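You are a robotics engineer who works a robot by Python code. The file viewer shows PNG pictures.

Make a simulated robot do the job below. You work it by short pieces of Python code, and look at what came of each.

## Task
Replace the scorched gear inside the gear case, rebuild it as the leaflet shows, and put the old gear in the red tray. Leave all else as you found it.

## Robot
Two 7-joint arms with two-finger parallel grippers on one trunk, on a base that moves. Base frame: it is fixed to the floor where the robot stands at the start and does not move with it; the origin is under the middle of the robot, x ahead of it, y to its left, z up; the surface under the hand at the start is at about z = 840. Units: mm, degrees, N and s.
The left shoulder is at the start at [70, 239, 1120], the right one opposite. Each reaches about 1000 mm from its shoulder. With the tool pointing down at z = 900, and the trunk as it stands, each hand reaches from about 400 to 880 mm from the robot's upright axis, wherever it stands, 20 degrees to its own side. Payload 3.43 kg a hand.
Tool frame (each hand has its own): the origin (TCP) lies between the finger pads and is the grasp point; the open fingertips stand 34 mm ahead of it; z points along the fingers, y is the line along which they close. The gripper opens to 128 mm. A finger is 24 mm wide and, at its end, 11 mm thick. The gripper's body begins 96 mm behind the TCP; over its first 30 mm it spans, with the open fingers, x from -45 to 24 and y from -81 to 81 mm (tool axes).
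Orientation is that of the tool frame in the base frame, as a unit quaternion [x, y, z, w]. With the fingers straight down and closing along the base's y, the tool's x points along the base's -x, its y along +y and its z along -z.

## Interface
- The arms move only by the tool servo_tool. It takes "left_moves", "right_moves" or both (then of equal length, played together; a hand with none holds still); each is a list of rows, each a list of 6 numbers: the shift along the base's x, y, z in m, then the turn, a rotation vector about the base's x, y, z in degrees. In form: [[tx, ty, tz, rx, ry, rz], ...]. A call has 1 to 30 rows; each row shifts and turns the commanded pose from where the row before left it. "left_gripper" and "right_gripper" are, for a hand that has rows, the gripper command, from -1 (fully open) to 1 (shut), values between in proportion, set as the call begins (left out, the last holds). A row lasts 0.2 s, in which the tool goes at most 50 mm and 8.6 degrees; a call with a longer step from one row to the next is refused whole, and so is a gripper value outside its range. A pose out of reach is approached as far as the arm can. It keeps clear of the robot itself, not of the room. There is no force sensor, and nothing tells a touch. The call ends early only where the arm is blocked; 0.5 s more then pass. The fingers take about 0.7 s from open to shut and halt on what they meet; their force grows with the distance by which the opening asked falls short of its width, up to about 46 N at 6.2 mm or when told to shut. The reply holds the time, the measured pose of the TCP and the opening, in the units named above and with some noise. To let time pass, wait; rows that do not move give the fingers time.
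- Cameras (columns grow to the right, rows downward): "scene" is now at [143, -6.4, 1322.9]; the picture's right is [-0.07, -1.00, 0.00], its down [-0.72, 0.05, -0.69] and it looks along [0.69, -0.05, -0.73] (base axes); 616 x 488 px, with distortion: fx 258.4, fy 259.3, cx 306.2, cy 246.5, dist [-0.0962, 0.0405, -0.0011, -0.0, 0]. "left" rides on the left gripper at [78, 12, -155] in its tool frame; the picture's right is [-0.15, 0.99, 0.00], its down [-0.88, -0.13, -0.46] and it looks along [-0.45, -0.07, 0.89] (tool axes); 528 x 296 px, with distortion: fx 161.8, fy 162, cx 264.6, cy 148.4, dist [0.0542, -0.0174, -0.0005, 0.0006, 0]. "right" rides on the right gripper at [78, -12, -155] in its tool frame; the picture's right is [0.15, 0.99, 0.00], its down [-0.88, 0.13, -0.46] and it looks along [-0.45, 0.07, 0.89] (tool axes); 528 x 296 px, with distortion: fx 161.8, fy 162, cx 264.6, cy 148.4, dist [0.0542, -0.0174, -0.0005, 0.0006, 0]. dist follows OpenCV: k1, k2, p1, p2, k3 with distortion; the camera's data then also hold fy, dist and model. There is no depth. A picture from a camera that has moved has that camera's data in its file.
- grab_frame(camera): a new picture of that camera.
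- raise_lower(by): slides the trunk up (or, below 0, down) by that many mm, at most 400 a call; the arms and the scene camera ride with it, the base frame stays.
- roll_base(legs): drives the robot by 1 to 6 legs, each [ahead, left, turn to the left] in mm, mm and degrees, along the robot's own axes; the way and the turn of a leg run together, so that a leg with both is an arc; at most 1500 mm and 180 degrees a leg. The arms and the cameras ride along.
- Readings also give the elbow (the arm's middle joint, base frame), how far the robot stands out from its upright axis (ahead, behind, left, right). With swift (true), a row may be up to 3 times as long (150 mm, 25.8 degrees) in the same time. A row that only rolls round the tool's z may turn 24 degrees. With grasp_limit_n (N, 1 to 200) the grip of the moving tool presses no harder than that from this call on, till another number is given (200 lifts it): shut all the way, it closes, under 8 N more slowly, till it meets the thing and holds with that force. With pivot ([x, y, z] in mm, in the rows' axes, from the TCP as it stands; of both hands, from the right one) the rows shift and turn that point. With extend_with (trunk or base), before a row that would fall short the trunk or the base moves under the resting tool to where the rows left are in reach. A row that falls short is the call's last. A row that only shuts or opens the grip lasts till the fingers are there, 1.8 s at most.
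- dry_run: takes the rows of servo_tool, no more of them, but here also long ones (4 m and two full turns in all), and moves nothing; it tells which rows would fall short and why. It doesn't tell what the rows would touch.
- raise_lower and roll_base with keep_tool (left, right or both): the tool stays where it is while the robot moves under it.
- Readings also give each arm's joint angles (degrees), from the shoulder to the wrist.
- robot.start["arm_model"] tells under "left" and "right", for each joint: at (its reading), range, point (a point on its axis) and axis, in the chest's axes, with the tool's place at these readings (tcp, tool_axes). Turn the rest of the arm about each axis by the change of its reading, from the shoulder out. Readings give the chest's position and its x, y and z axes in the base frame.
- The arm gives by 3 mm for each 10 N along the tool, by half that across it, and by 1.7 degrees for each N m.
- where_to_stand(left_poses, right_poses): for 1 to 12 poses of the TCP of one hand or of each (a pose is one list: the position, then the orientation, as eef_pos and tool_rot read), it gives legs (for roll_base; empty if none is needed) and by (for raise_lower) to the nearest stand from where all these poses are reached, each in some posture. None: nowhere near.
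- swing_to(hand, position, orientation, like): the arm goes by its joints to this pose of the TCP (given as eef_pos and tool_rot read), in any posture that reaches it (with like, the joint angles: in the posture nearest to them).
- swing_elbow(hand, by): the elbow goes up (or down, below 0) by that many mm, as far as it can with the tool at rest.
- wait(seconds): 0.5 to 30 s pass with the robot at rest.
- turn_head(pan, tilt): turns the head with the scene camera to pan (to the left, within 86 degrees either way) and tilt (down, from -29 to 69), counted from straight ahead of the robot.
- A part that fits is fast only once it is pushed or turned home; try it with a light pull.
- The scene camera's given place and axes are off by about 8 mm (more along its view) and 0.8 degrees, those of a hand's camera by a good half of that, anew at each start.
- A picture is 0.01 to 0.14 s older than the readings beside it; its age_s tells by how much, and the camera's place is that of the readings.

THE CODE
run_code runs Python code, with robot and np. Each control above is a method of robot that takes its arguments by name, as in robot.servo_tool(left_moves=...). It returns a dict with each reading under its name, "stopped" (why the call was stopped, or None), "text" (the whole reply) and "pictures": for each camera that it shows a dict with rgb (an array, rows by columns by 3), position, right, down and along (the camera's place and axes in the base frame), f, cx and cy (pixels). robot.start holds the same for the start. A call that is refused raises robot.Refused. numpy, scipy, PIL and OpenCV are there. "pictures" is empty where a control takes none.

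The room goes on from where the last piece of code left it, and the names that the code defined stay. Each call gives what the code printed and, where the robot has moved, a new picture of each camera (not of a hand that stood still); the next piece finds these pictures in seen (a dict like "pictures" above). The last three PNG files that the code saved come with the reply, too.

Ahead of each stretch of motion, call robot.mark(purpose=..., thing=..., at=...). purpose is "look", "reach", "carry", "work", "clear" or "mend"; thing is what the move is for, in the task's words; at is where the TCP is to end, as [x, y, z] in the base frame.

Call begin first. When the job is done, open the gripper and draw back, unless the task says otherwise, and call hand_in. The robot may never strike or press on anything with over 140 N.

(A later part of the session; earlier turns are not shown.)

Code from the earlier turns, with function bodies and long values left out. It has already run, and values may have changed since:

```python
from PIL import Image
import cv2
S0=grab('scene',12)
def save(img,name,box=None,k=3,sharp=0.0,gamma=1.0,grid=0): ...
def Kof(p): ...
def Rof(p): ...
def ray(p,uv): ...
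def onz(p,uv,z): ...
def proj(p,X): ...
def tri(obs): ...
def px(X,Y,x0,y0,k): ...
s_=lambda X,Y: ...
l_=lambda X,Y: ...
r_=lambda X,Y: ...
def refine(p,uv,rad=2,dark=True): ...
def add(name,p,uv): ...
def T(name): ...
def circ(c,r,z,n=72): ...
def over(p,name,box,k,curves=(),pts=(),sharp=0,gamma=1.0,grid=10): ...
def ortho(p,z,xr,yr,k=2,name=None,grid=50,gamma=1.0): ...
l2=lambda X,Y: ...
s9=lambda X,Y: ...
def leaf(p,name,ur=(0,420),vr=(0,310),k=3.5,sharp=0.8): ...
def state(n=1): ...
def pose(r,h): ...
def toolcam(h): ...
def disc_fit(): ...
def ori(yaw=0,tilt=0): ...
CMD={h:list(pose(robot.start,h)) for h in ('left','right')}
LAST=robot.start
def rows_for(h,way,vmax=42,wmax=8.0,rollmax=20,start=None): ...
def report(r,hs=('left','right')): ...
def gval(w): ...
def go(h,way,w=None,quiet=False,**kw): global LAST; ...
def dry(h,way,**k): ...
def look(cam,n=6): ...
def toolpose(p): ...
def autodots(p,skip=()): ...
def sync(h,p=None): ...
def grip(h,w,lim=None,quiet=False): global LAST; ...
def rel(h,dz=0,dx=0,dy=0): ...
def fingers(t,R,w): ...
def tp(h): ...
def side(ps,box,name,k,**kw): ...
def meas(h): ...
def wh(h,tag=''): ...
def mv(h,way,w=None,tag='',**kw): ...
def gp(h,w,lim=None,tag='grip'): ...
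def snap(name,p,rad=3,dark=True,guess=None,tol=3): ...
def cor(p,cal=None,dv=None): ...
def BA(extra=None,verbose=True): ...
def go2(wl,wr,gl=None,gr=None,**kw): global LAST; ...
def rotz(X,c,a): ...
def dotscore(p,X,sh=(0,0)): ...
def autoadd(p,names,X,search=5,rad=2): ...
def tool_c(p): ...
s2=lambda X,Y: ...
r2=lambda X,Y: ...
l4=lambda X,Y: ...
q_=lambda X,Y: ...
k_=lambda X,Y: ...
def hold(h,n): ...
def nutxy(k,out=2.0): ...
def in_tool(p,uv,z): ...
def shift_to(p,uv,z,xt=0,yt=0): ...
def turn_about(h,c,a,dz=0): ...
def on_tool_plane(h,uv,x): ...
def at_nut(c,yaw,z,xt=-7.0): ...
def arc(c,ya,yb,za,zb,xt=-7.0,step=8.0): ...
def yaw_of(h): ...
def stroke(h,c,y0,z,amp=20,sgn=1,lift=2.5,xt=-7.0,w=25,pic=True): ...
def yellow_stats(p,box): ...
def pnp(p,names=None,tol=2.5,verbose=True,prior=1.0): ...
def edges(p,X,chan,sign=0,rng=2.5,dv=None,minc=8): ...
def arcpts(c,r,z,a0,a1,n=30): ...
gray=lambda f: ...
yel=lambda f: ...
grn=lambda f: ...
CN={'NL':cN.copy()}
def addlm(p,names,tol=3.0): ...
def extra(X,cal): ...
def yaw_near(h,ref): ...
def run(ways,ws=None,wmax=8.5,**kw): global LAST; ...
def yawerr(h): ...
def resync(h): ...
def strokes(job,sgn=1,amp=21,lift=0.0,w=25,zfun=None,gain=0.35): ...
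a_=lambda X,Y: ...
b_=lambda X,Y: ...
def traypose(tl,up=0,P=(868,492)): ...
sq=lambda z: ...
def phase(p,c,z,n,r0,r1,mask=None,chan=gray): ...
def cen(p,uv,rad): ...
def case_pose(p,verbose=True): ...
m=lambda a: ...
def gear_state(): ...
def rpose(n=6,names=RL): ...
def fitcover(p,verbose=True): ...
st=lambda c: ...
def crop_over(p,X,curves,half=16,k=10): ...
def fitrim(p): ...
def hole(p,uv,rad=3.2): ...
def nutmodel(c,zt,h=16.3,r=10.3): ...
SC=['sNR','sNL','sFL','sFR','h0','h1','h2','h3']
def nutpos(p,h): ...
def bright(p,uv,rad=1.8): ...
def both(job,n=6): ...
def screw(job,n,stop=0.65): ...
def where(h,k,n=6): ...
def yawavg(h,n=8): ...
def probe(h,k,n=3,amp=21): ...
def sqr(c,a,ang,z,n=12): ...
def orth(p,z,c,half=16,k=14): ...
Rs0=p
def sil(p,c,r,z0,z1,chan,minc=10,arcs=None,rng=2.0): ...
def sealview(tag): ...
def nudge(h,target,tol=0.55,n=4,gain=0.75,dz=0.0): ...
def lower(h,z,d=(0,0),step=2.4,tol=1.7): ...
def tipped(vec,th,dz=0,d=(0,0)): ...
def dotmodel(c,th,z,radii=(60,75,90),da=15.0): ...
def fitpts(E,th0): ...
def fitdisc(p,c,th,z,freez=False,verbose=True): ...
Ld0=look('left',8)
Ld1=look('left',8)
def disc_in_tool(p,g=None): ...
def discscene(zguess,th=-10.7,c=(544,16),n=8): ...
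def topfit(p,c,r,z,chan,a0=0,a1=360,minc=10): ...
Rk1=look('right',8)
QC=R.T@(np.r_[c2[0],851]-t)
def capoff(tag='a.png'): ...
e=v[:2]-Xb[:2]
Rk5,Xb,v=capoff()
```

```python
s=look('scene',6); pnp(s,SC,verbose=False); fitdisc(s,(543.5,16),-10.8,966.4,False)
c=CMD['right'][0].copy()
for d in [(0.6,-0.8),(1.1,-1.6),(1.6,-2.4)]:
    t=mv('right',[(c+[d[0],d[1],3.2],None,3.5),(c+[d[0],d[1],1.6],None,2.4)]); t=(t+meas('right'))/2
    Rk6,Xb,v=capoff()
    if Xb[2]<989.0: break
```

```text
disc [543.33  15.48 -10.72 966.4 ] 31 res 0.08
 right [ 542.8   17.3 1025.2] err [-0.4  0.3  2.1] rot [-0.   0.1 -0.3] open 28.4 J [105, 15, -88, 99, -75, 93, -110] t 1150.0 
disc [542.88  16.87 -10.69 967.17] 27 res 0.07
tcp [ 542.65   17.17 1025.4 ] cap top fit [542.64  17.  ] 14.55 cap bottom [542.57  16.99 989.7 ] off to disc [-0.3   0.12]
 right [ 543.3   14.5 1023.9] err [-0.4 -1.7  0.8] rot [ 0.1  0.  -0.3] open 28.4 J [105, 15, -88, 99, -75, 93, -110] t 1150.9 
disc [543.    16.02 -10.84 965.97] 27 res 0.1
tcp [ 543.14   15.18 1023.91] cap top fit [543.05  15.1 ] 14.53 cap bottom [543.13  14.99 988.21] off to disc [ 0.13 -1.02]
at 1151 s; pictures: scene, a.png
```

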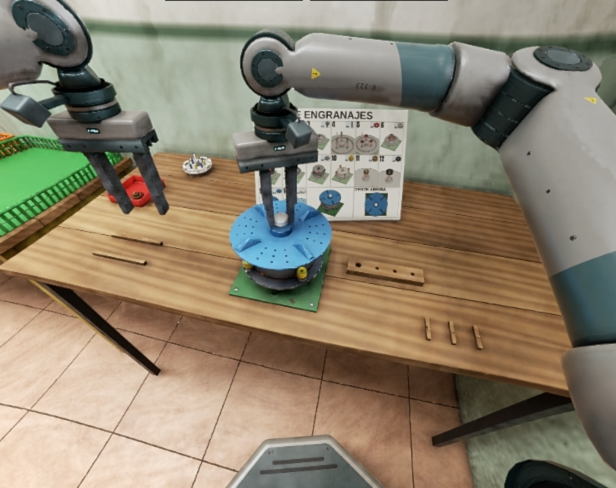

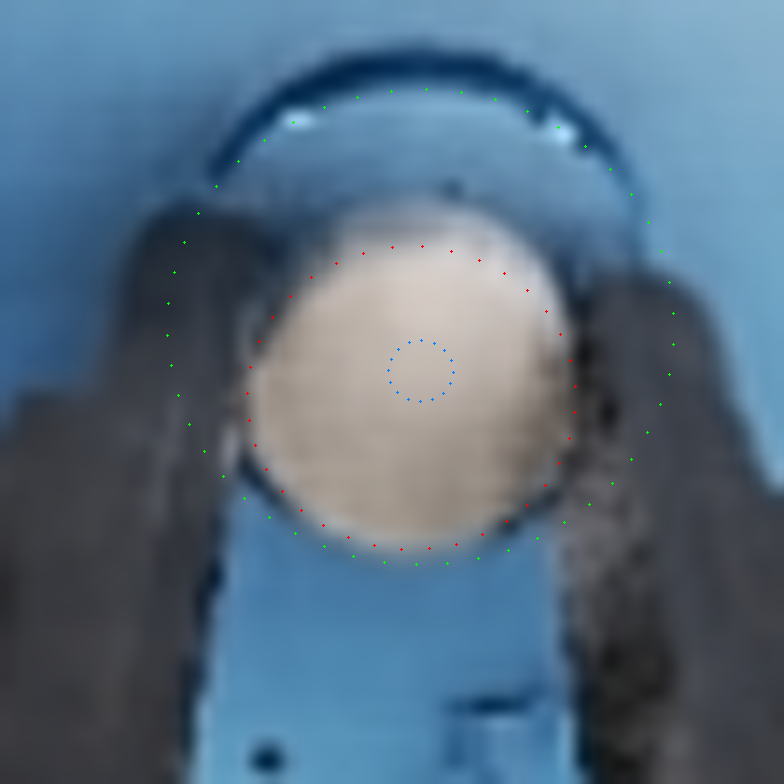

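```python
mv('right',[(rel('right',-6.5,0.2,0.5),None,2.2)])
Rk7,Xb,v=capoff()
mv('right',[(rel('right',-8.0),None,2.0)])
Rk8,Xb,v=capoff()
s=look('scene',8); side([s,S0],(255,200,305,250),'b.png',15,sharp=0.4)
```

```text
right [ 543.3   15.5 1018.7] err [-0.6 -1.2  2.1] rot [-0.   0.1 -0.3] open 28.4 J [104, 15, -88, 99, -76, 93, -110] t 1151.8 
disc [543.07  16.   -10.71 966.84] 27 res 0.1
tcp [ 543.54   15.26 1019.43] cap top fit [543.4   15.37] 14.65 cap bottom [543.4   15.09 983.73] off to disc [ 0.33 -0.91]
 right [ 544.1   15.5 1017.5] err [ 0.2 -1.2  8.9] rot [-0.1 -0.  -0.3] open 28.4 J [104, 15, -88, 99, -76, 93, -110] t 1152.7 
disc [543.77  15.76 -10.86 965.85] 27 res 0.08
tcp [ 543.73   15.72 1017.41] cap top fit [543.63  15.69] 14.67 cap bottom [543.65  15.46 981.71] off to disc [-0.11 -0.3 ]
at 1153 s; pictures: scene, right, a.png, b.png
```

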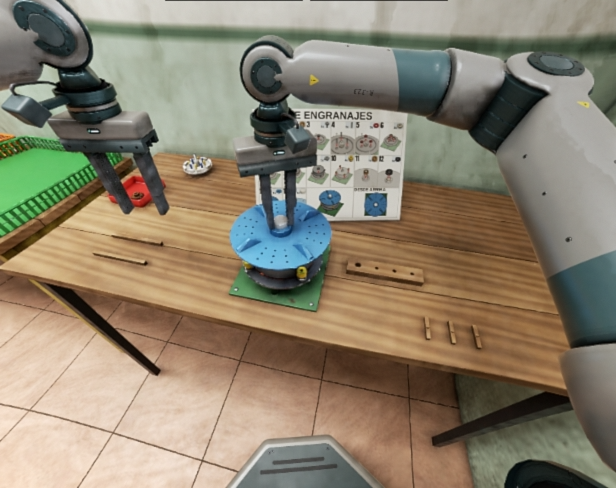

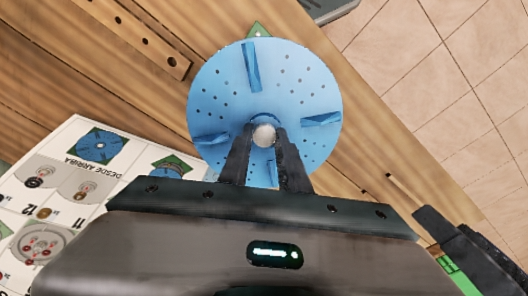

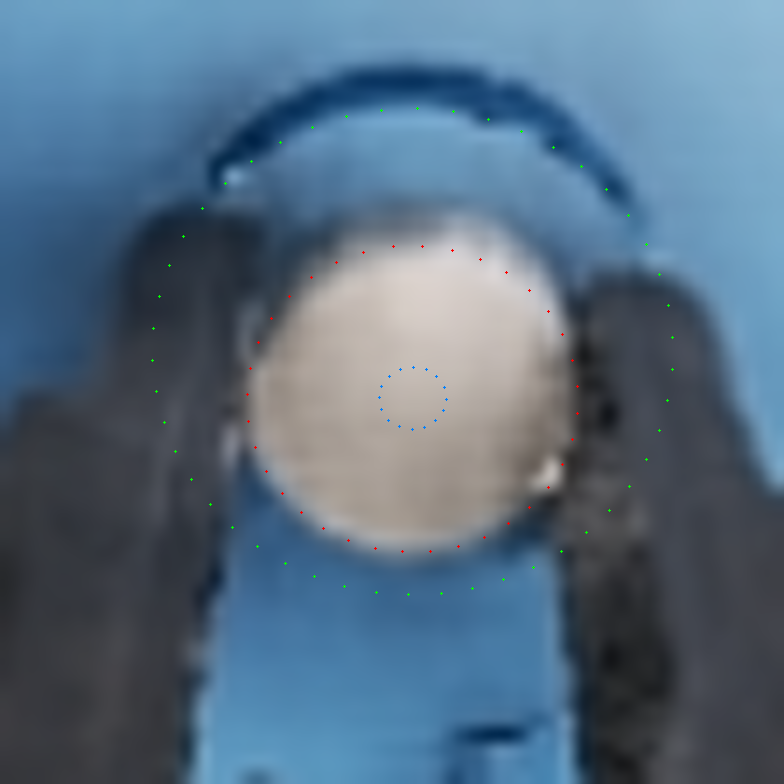

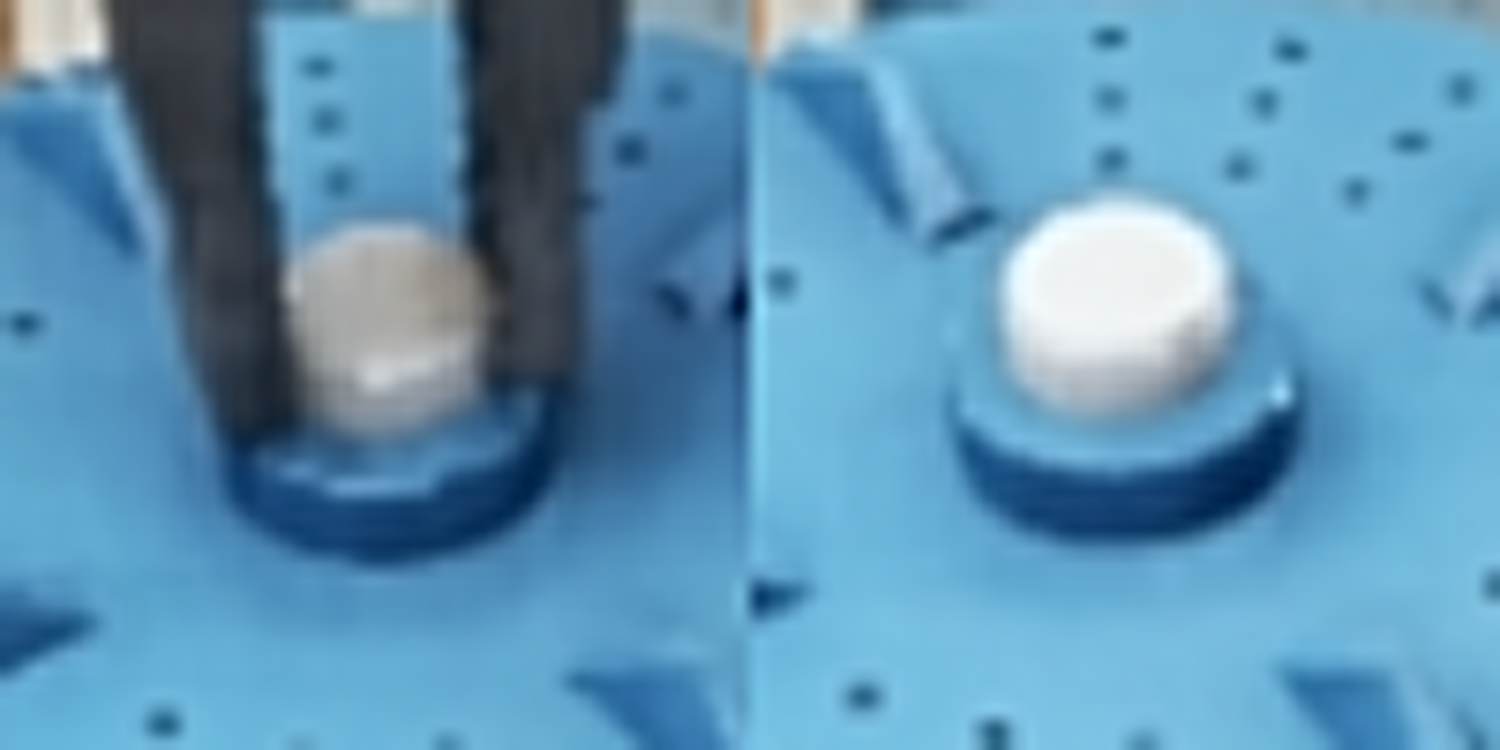

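```python
def gap(n=8):
    p=look('right',n); t,R=tool_c(p); v=fitdisc(p,(543.7,15.7),-10.8,t[2]-51.6,True,verbose=False); q=R.T@(v[[0,1,3]]-t)
    s=look('scene',6); pnp(s,SC,verbose=False); w=fitdisc(s,(543.7,15.7),-10.8,966,True,verbose=False); w2=fitdisc(s,(543.7,15.7),-10.8,966,False,verbose=False)
    print('disc below tcp',q.round(2),'tcp z',t[2].round(2),'scene disc',w.round(2),w2[:2].round(2)); return q[2]
g0=gap()
mv('right',[(rel('right',11.2),None,3.0)])
g1=gap()
```

```text
disc below tcp [-0.11  0.15 51.55] tcp z 1017.66 scene disc [544.62  15.03 -10.83 965.57] [544.18  15.01]
 right [ 544.8   15.2 1019.8] err [ 0.9 -1.5 -0. ] rot [-0.   0.1 -0.3] open 28.4 J [104, 15, -88, 99, -76, 93, -110] t 1154.0 
disc below tcp [-0.13  0.24 51.56] tcp z 1020.43 scene disc [546.26  14.38 -10.89 967.4 ] [547.72  14.47]
at 1154 s; pictures: scene
```

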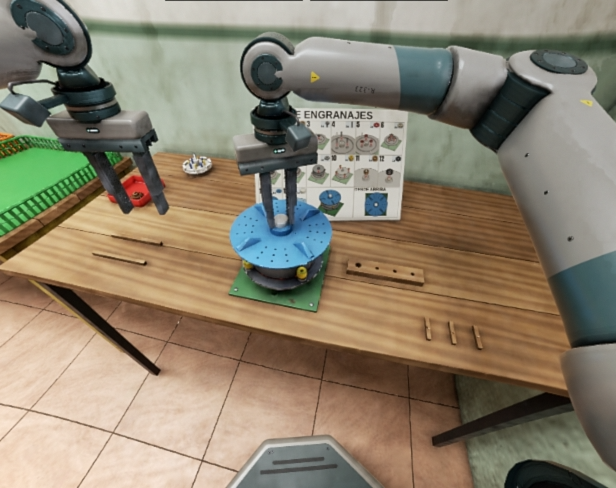

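```python
print(CMD['right'][0],meas('right'))
mv('right',[(rel('right',-2.0,-0.8,0.5),None,2.0),(rel('right',-5.0,-0.8,0.5),None,2.0)])
g2=gap()
robot.mark(purpose='clear',thing='white cap',at=[545,-270,1065])
mv('right',[(rel('right',1.8),None,2.0)]); gp('right',46)
resync('right')
mv('right',[(rel('right',32),None,32),((545,-110,1065),None),((545,-270,1065),None)],w=70)
s=look('scene',10); pnp(s,SC); Send=s
fitdisc(s,(543.7,15.7),-10.8,966,True); fitdisc(s,(543.7,15.7),-10.8,966.4,False)
side([s,S0],(215,190,345,320),'a.png',6,sharp=0.4)
Image.fromarray(np.vstack([cv2.resize(q['rgb'][100:400],None,fx=2.4,fy=2.4,interpolation=cv2.INTER_CUBIC) for q in (s,S0)])).save('b.png')
```

```text
[ 543.9   16.7 1019.8] [ 544.79   15.21 1019.76]
 right [ 544.    16.8 1018.1] err [ 0.9 -0.4  3.3] rot [-0.1 -0.  -0.3] open 28.4 J [104, 15, -88, 99, -76, 93, -110] t 1154.9 
disc below tcp [-0.11  0.17 51.51] tcp z 1018.5 scene disc [544.72  16.01 -10.82 965.9 ] [544.62  16.01]
 right [ 544.    16.9 1018.1] err [ 0.9 -0.3  1.5] rot [-0.1 -0.  -0.3] open 28.4 J [104, 15, -88, 99, -76, 93, -110] t 1155.3 
grip right [ 543.1   16.7 1016.6] err [ 0.  -0.5  0. ] rot [-0.2 -0.1 -0.2] open 45.5 J [104, 15, -88, 99, -76, 93, -110] t 1155.9 
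 right [ 547.  -269.5 1063.1] err [ 2.   0.5 -1.9] rot [-0.1 -0.2 -0.2] open 70.4 J [108, 49, -86, 108, -73, 103, -133] t 1159.0 
['sNR', 'sNL', 'sFR', 'h0', 'h1', 'h2', 'h3'] dv [ 0.09  0.01  0.09 -0.02 -0.01 -0.01] res 1.989269508549711
disc [544.73  16.16 -10.8  965.65] 36 res 0.07
disc [543.92  16.11 -10.8  966.4 ] 36 res 0.08
at 1159 s; pictures: scene, right, a.png, b.png
```

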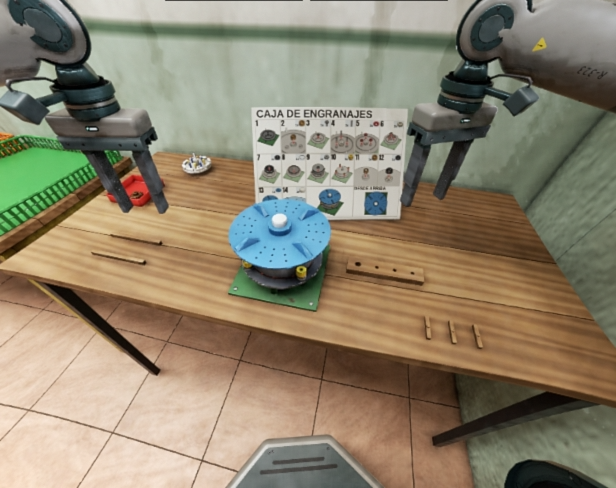

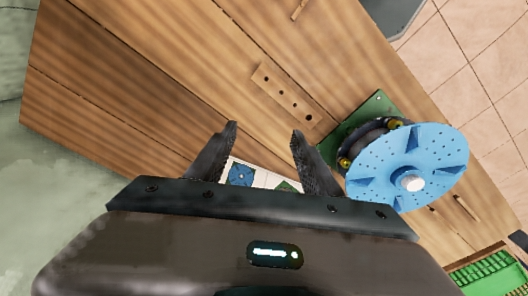

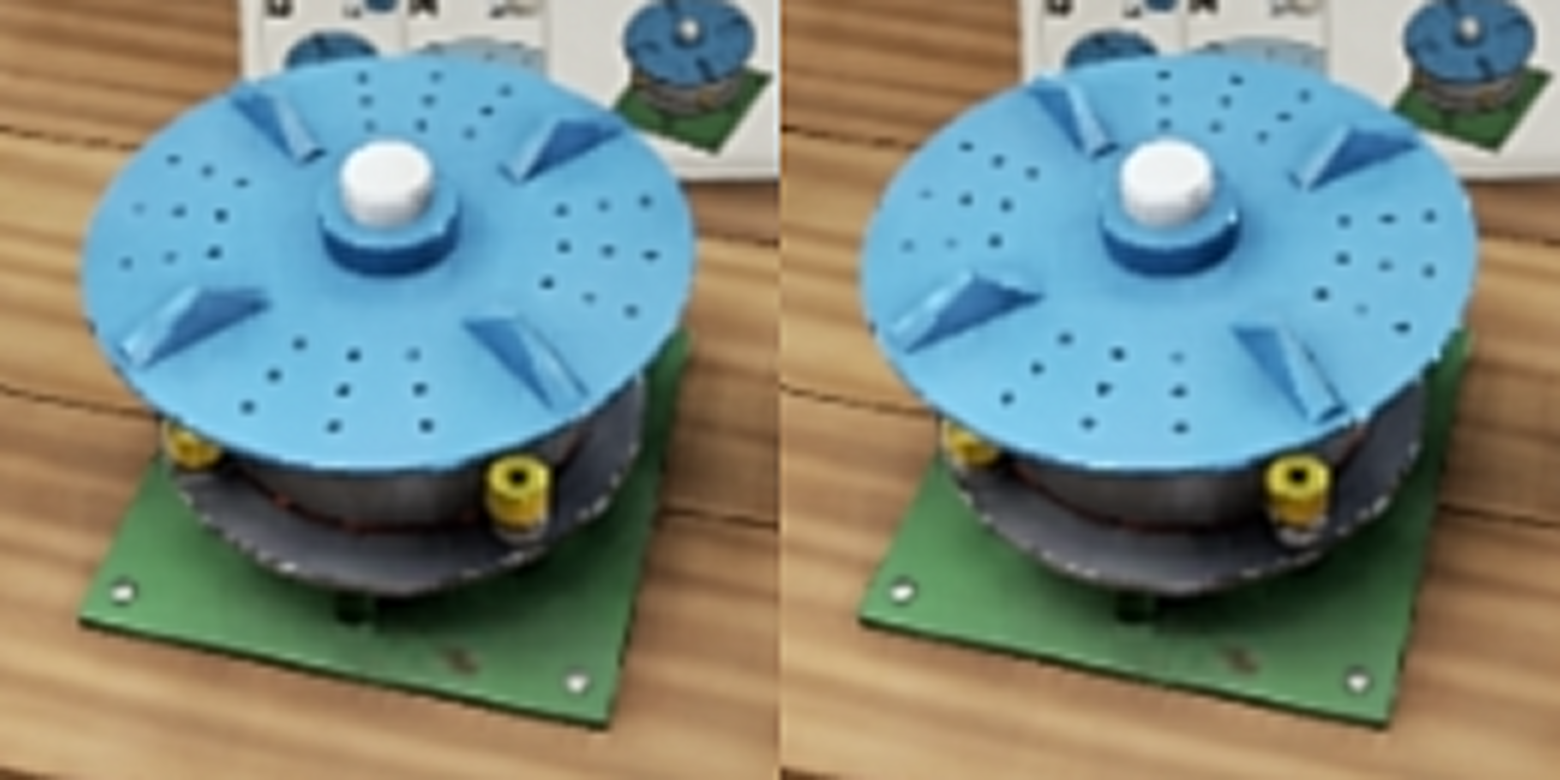

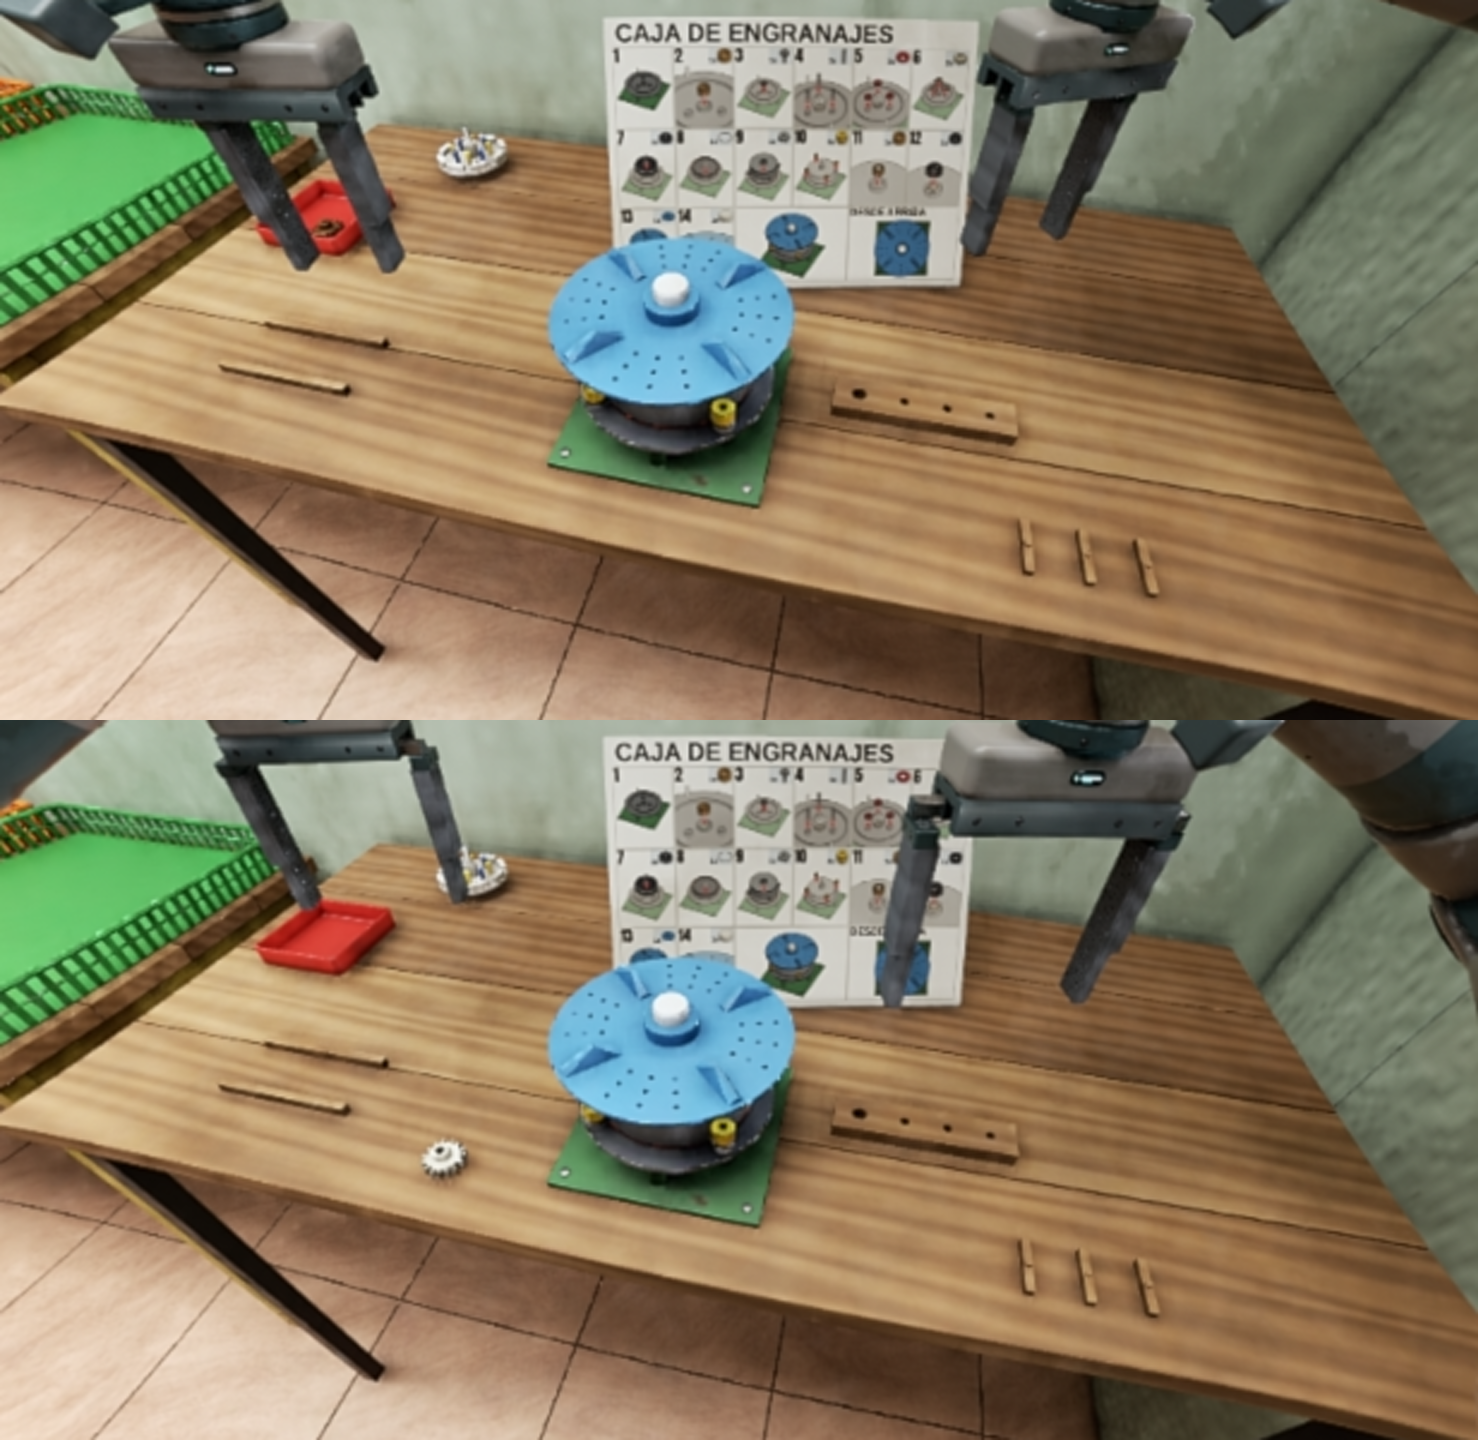

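```python
pl=look('left',8); pnp(pl,SC,verbose=False); pr=look('right',8); pnp(pr,SC,verbose=False)
def nv(p,k): return crop_over(p,np.r_[CN[k],911],[circ(CN[k],9.8,919.2,24),circ(CN[k],9.3,903,24)],half=14,k=13)
row1=[nv(Send,'NR'),nv(S0,'NR'),nv(pr,'FR'),nv(pl,'NL')]
row2=[nv(Ld1,'FL'),nv(Rk1,'FR'),nv(Rs0,'NR'),nv(Ld0,'FL')]
Image.fromarray(np.vstack([np.hstack(row1),np.hstack(row2)])).save('a.png')
print(LAST['left_opening'],LAST['right_opening'],meas('left'),meas('right'))
```

```text
61.8 70.4 [ 551.76  273.74 1057.02] [ 546.95 -269.5  1063.08]
at 1159 s; pictures: a.png
```

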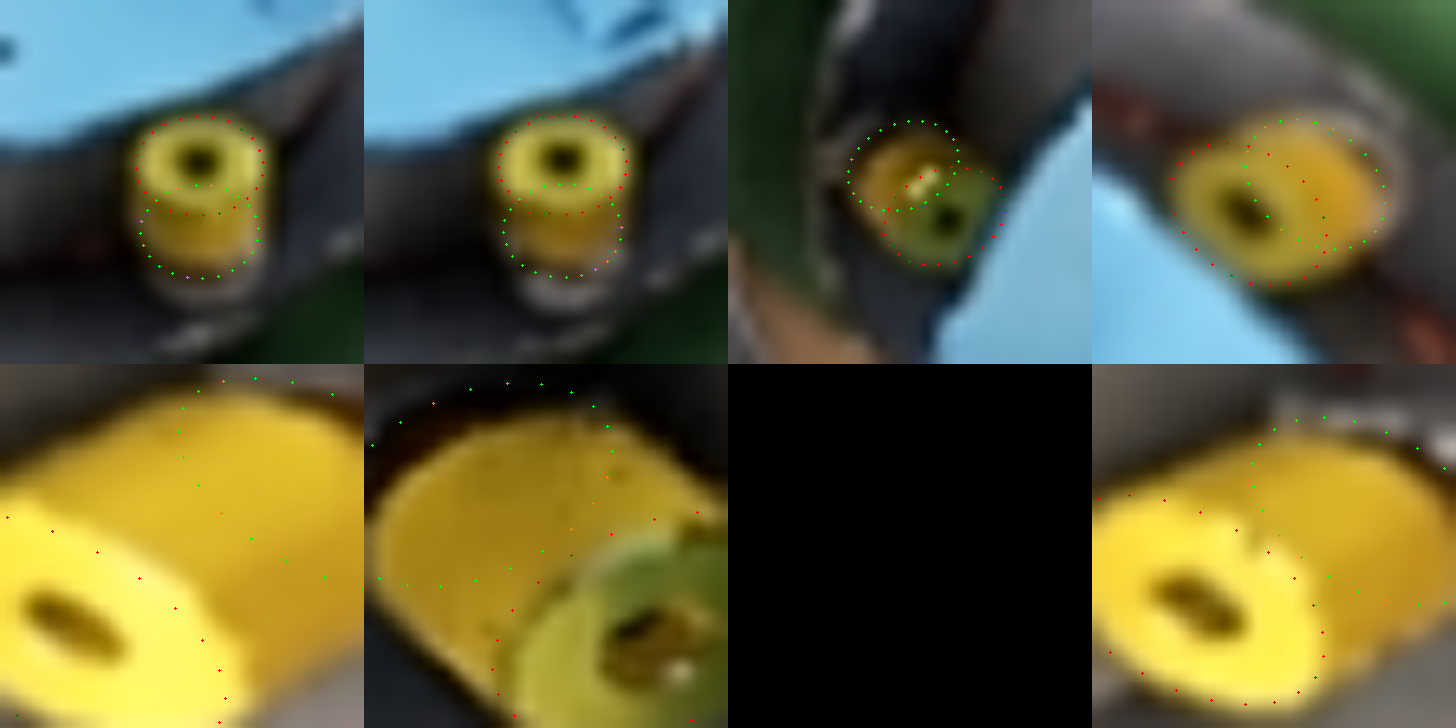

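Request:
hand_in()

```text
Handed in.
```

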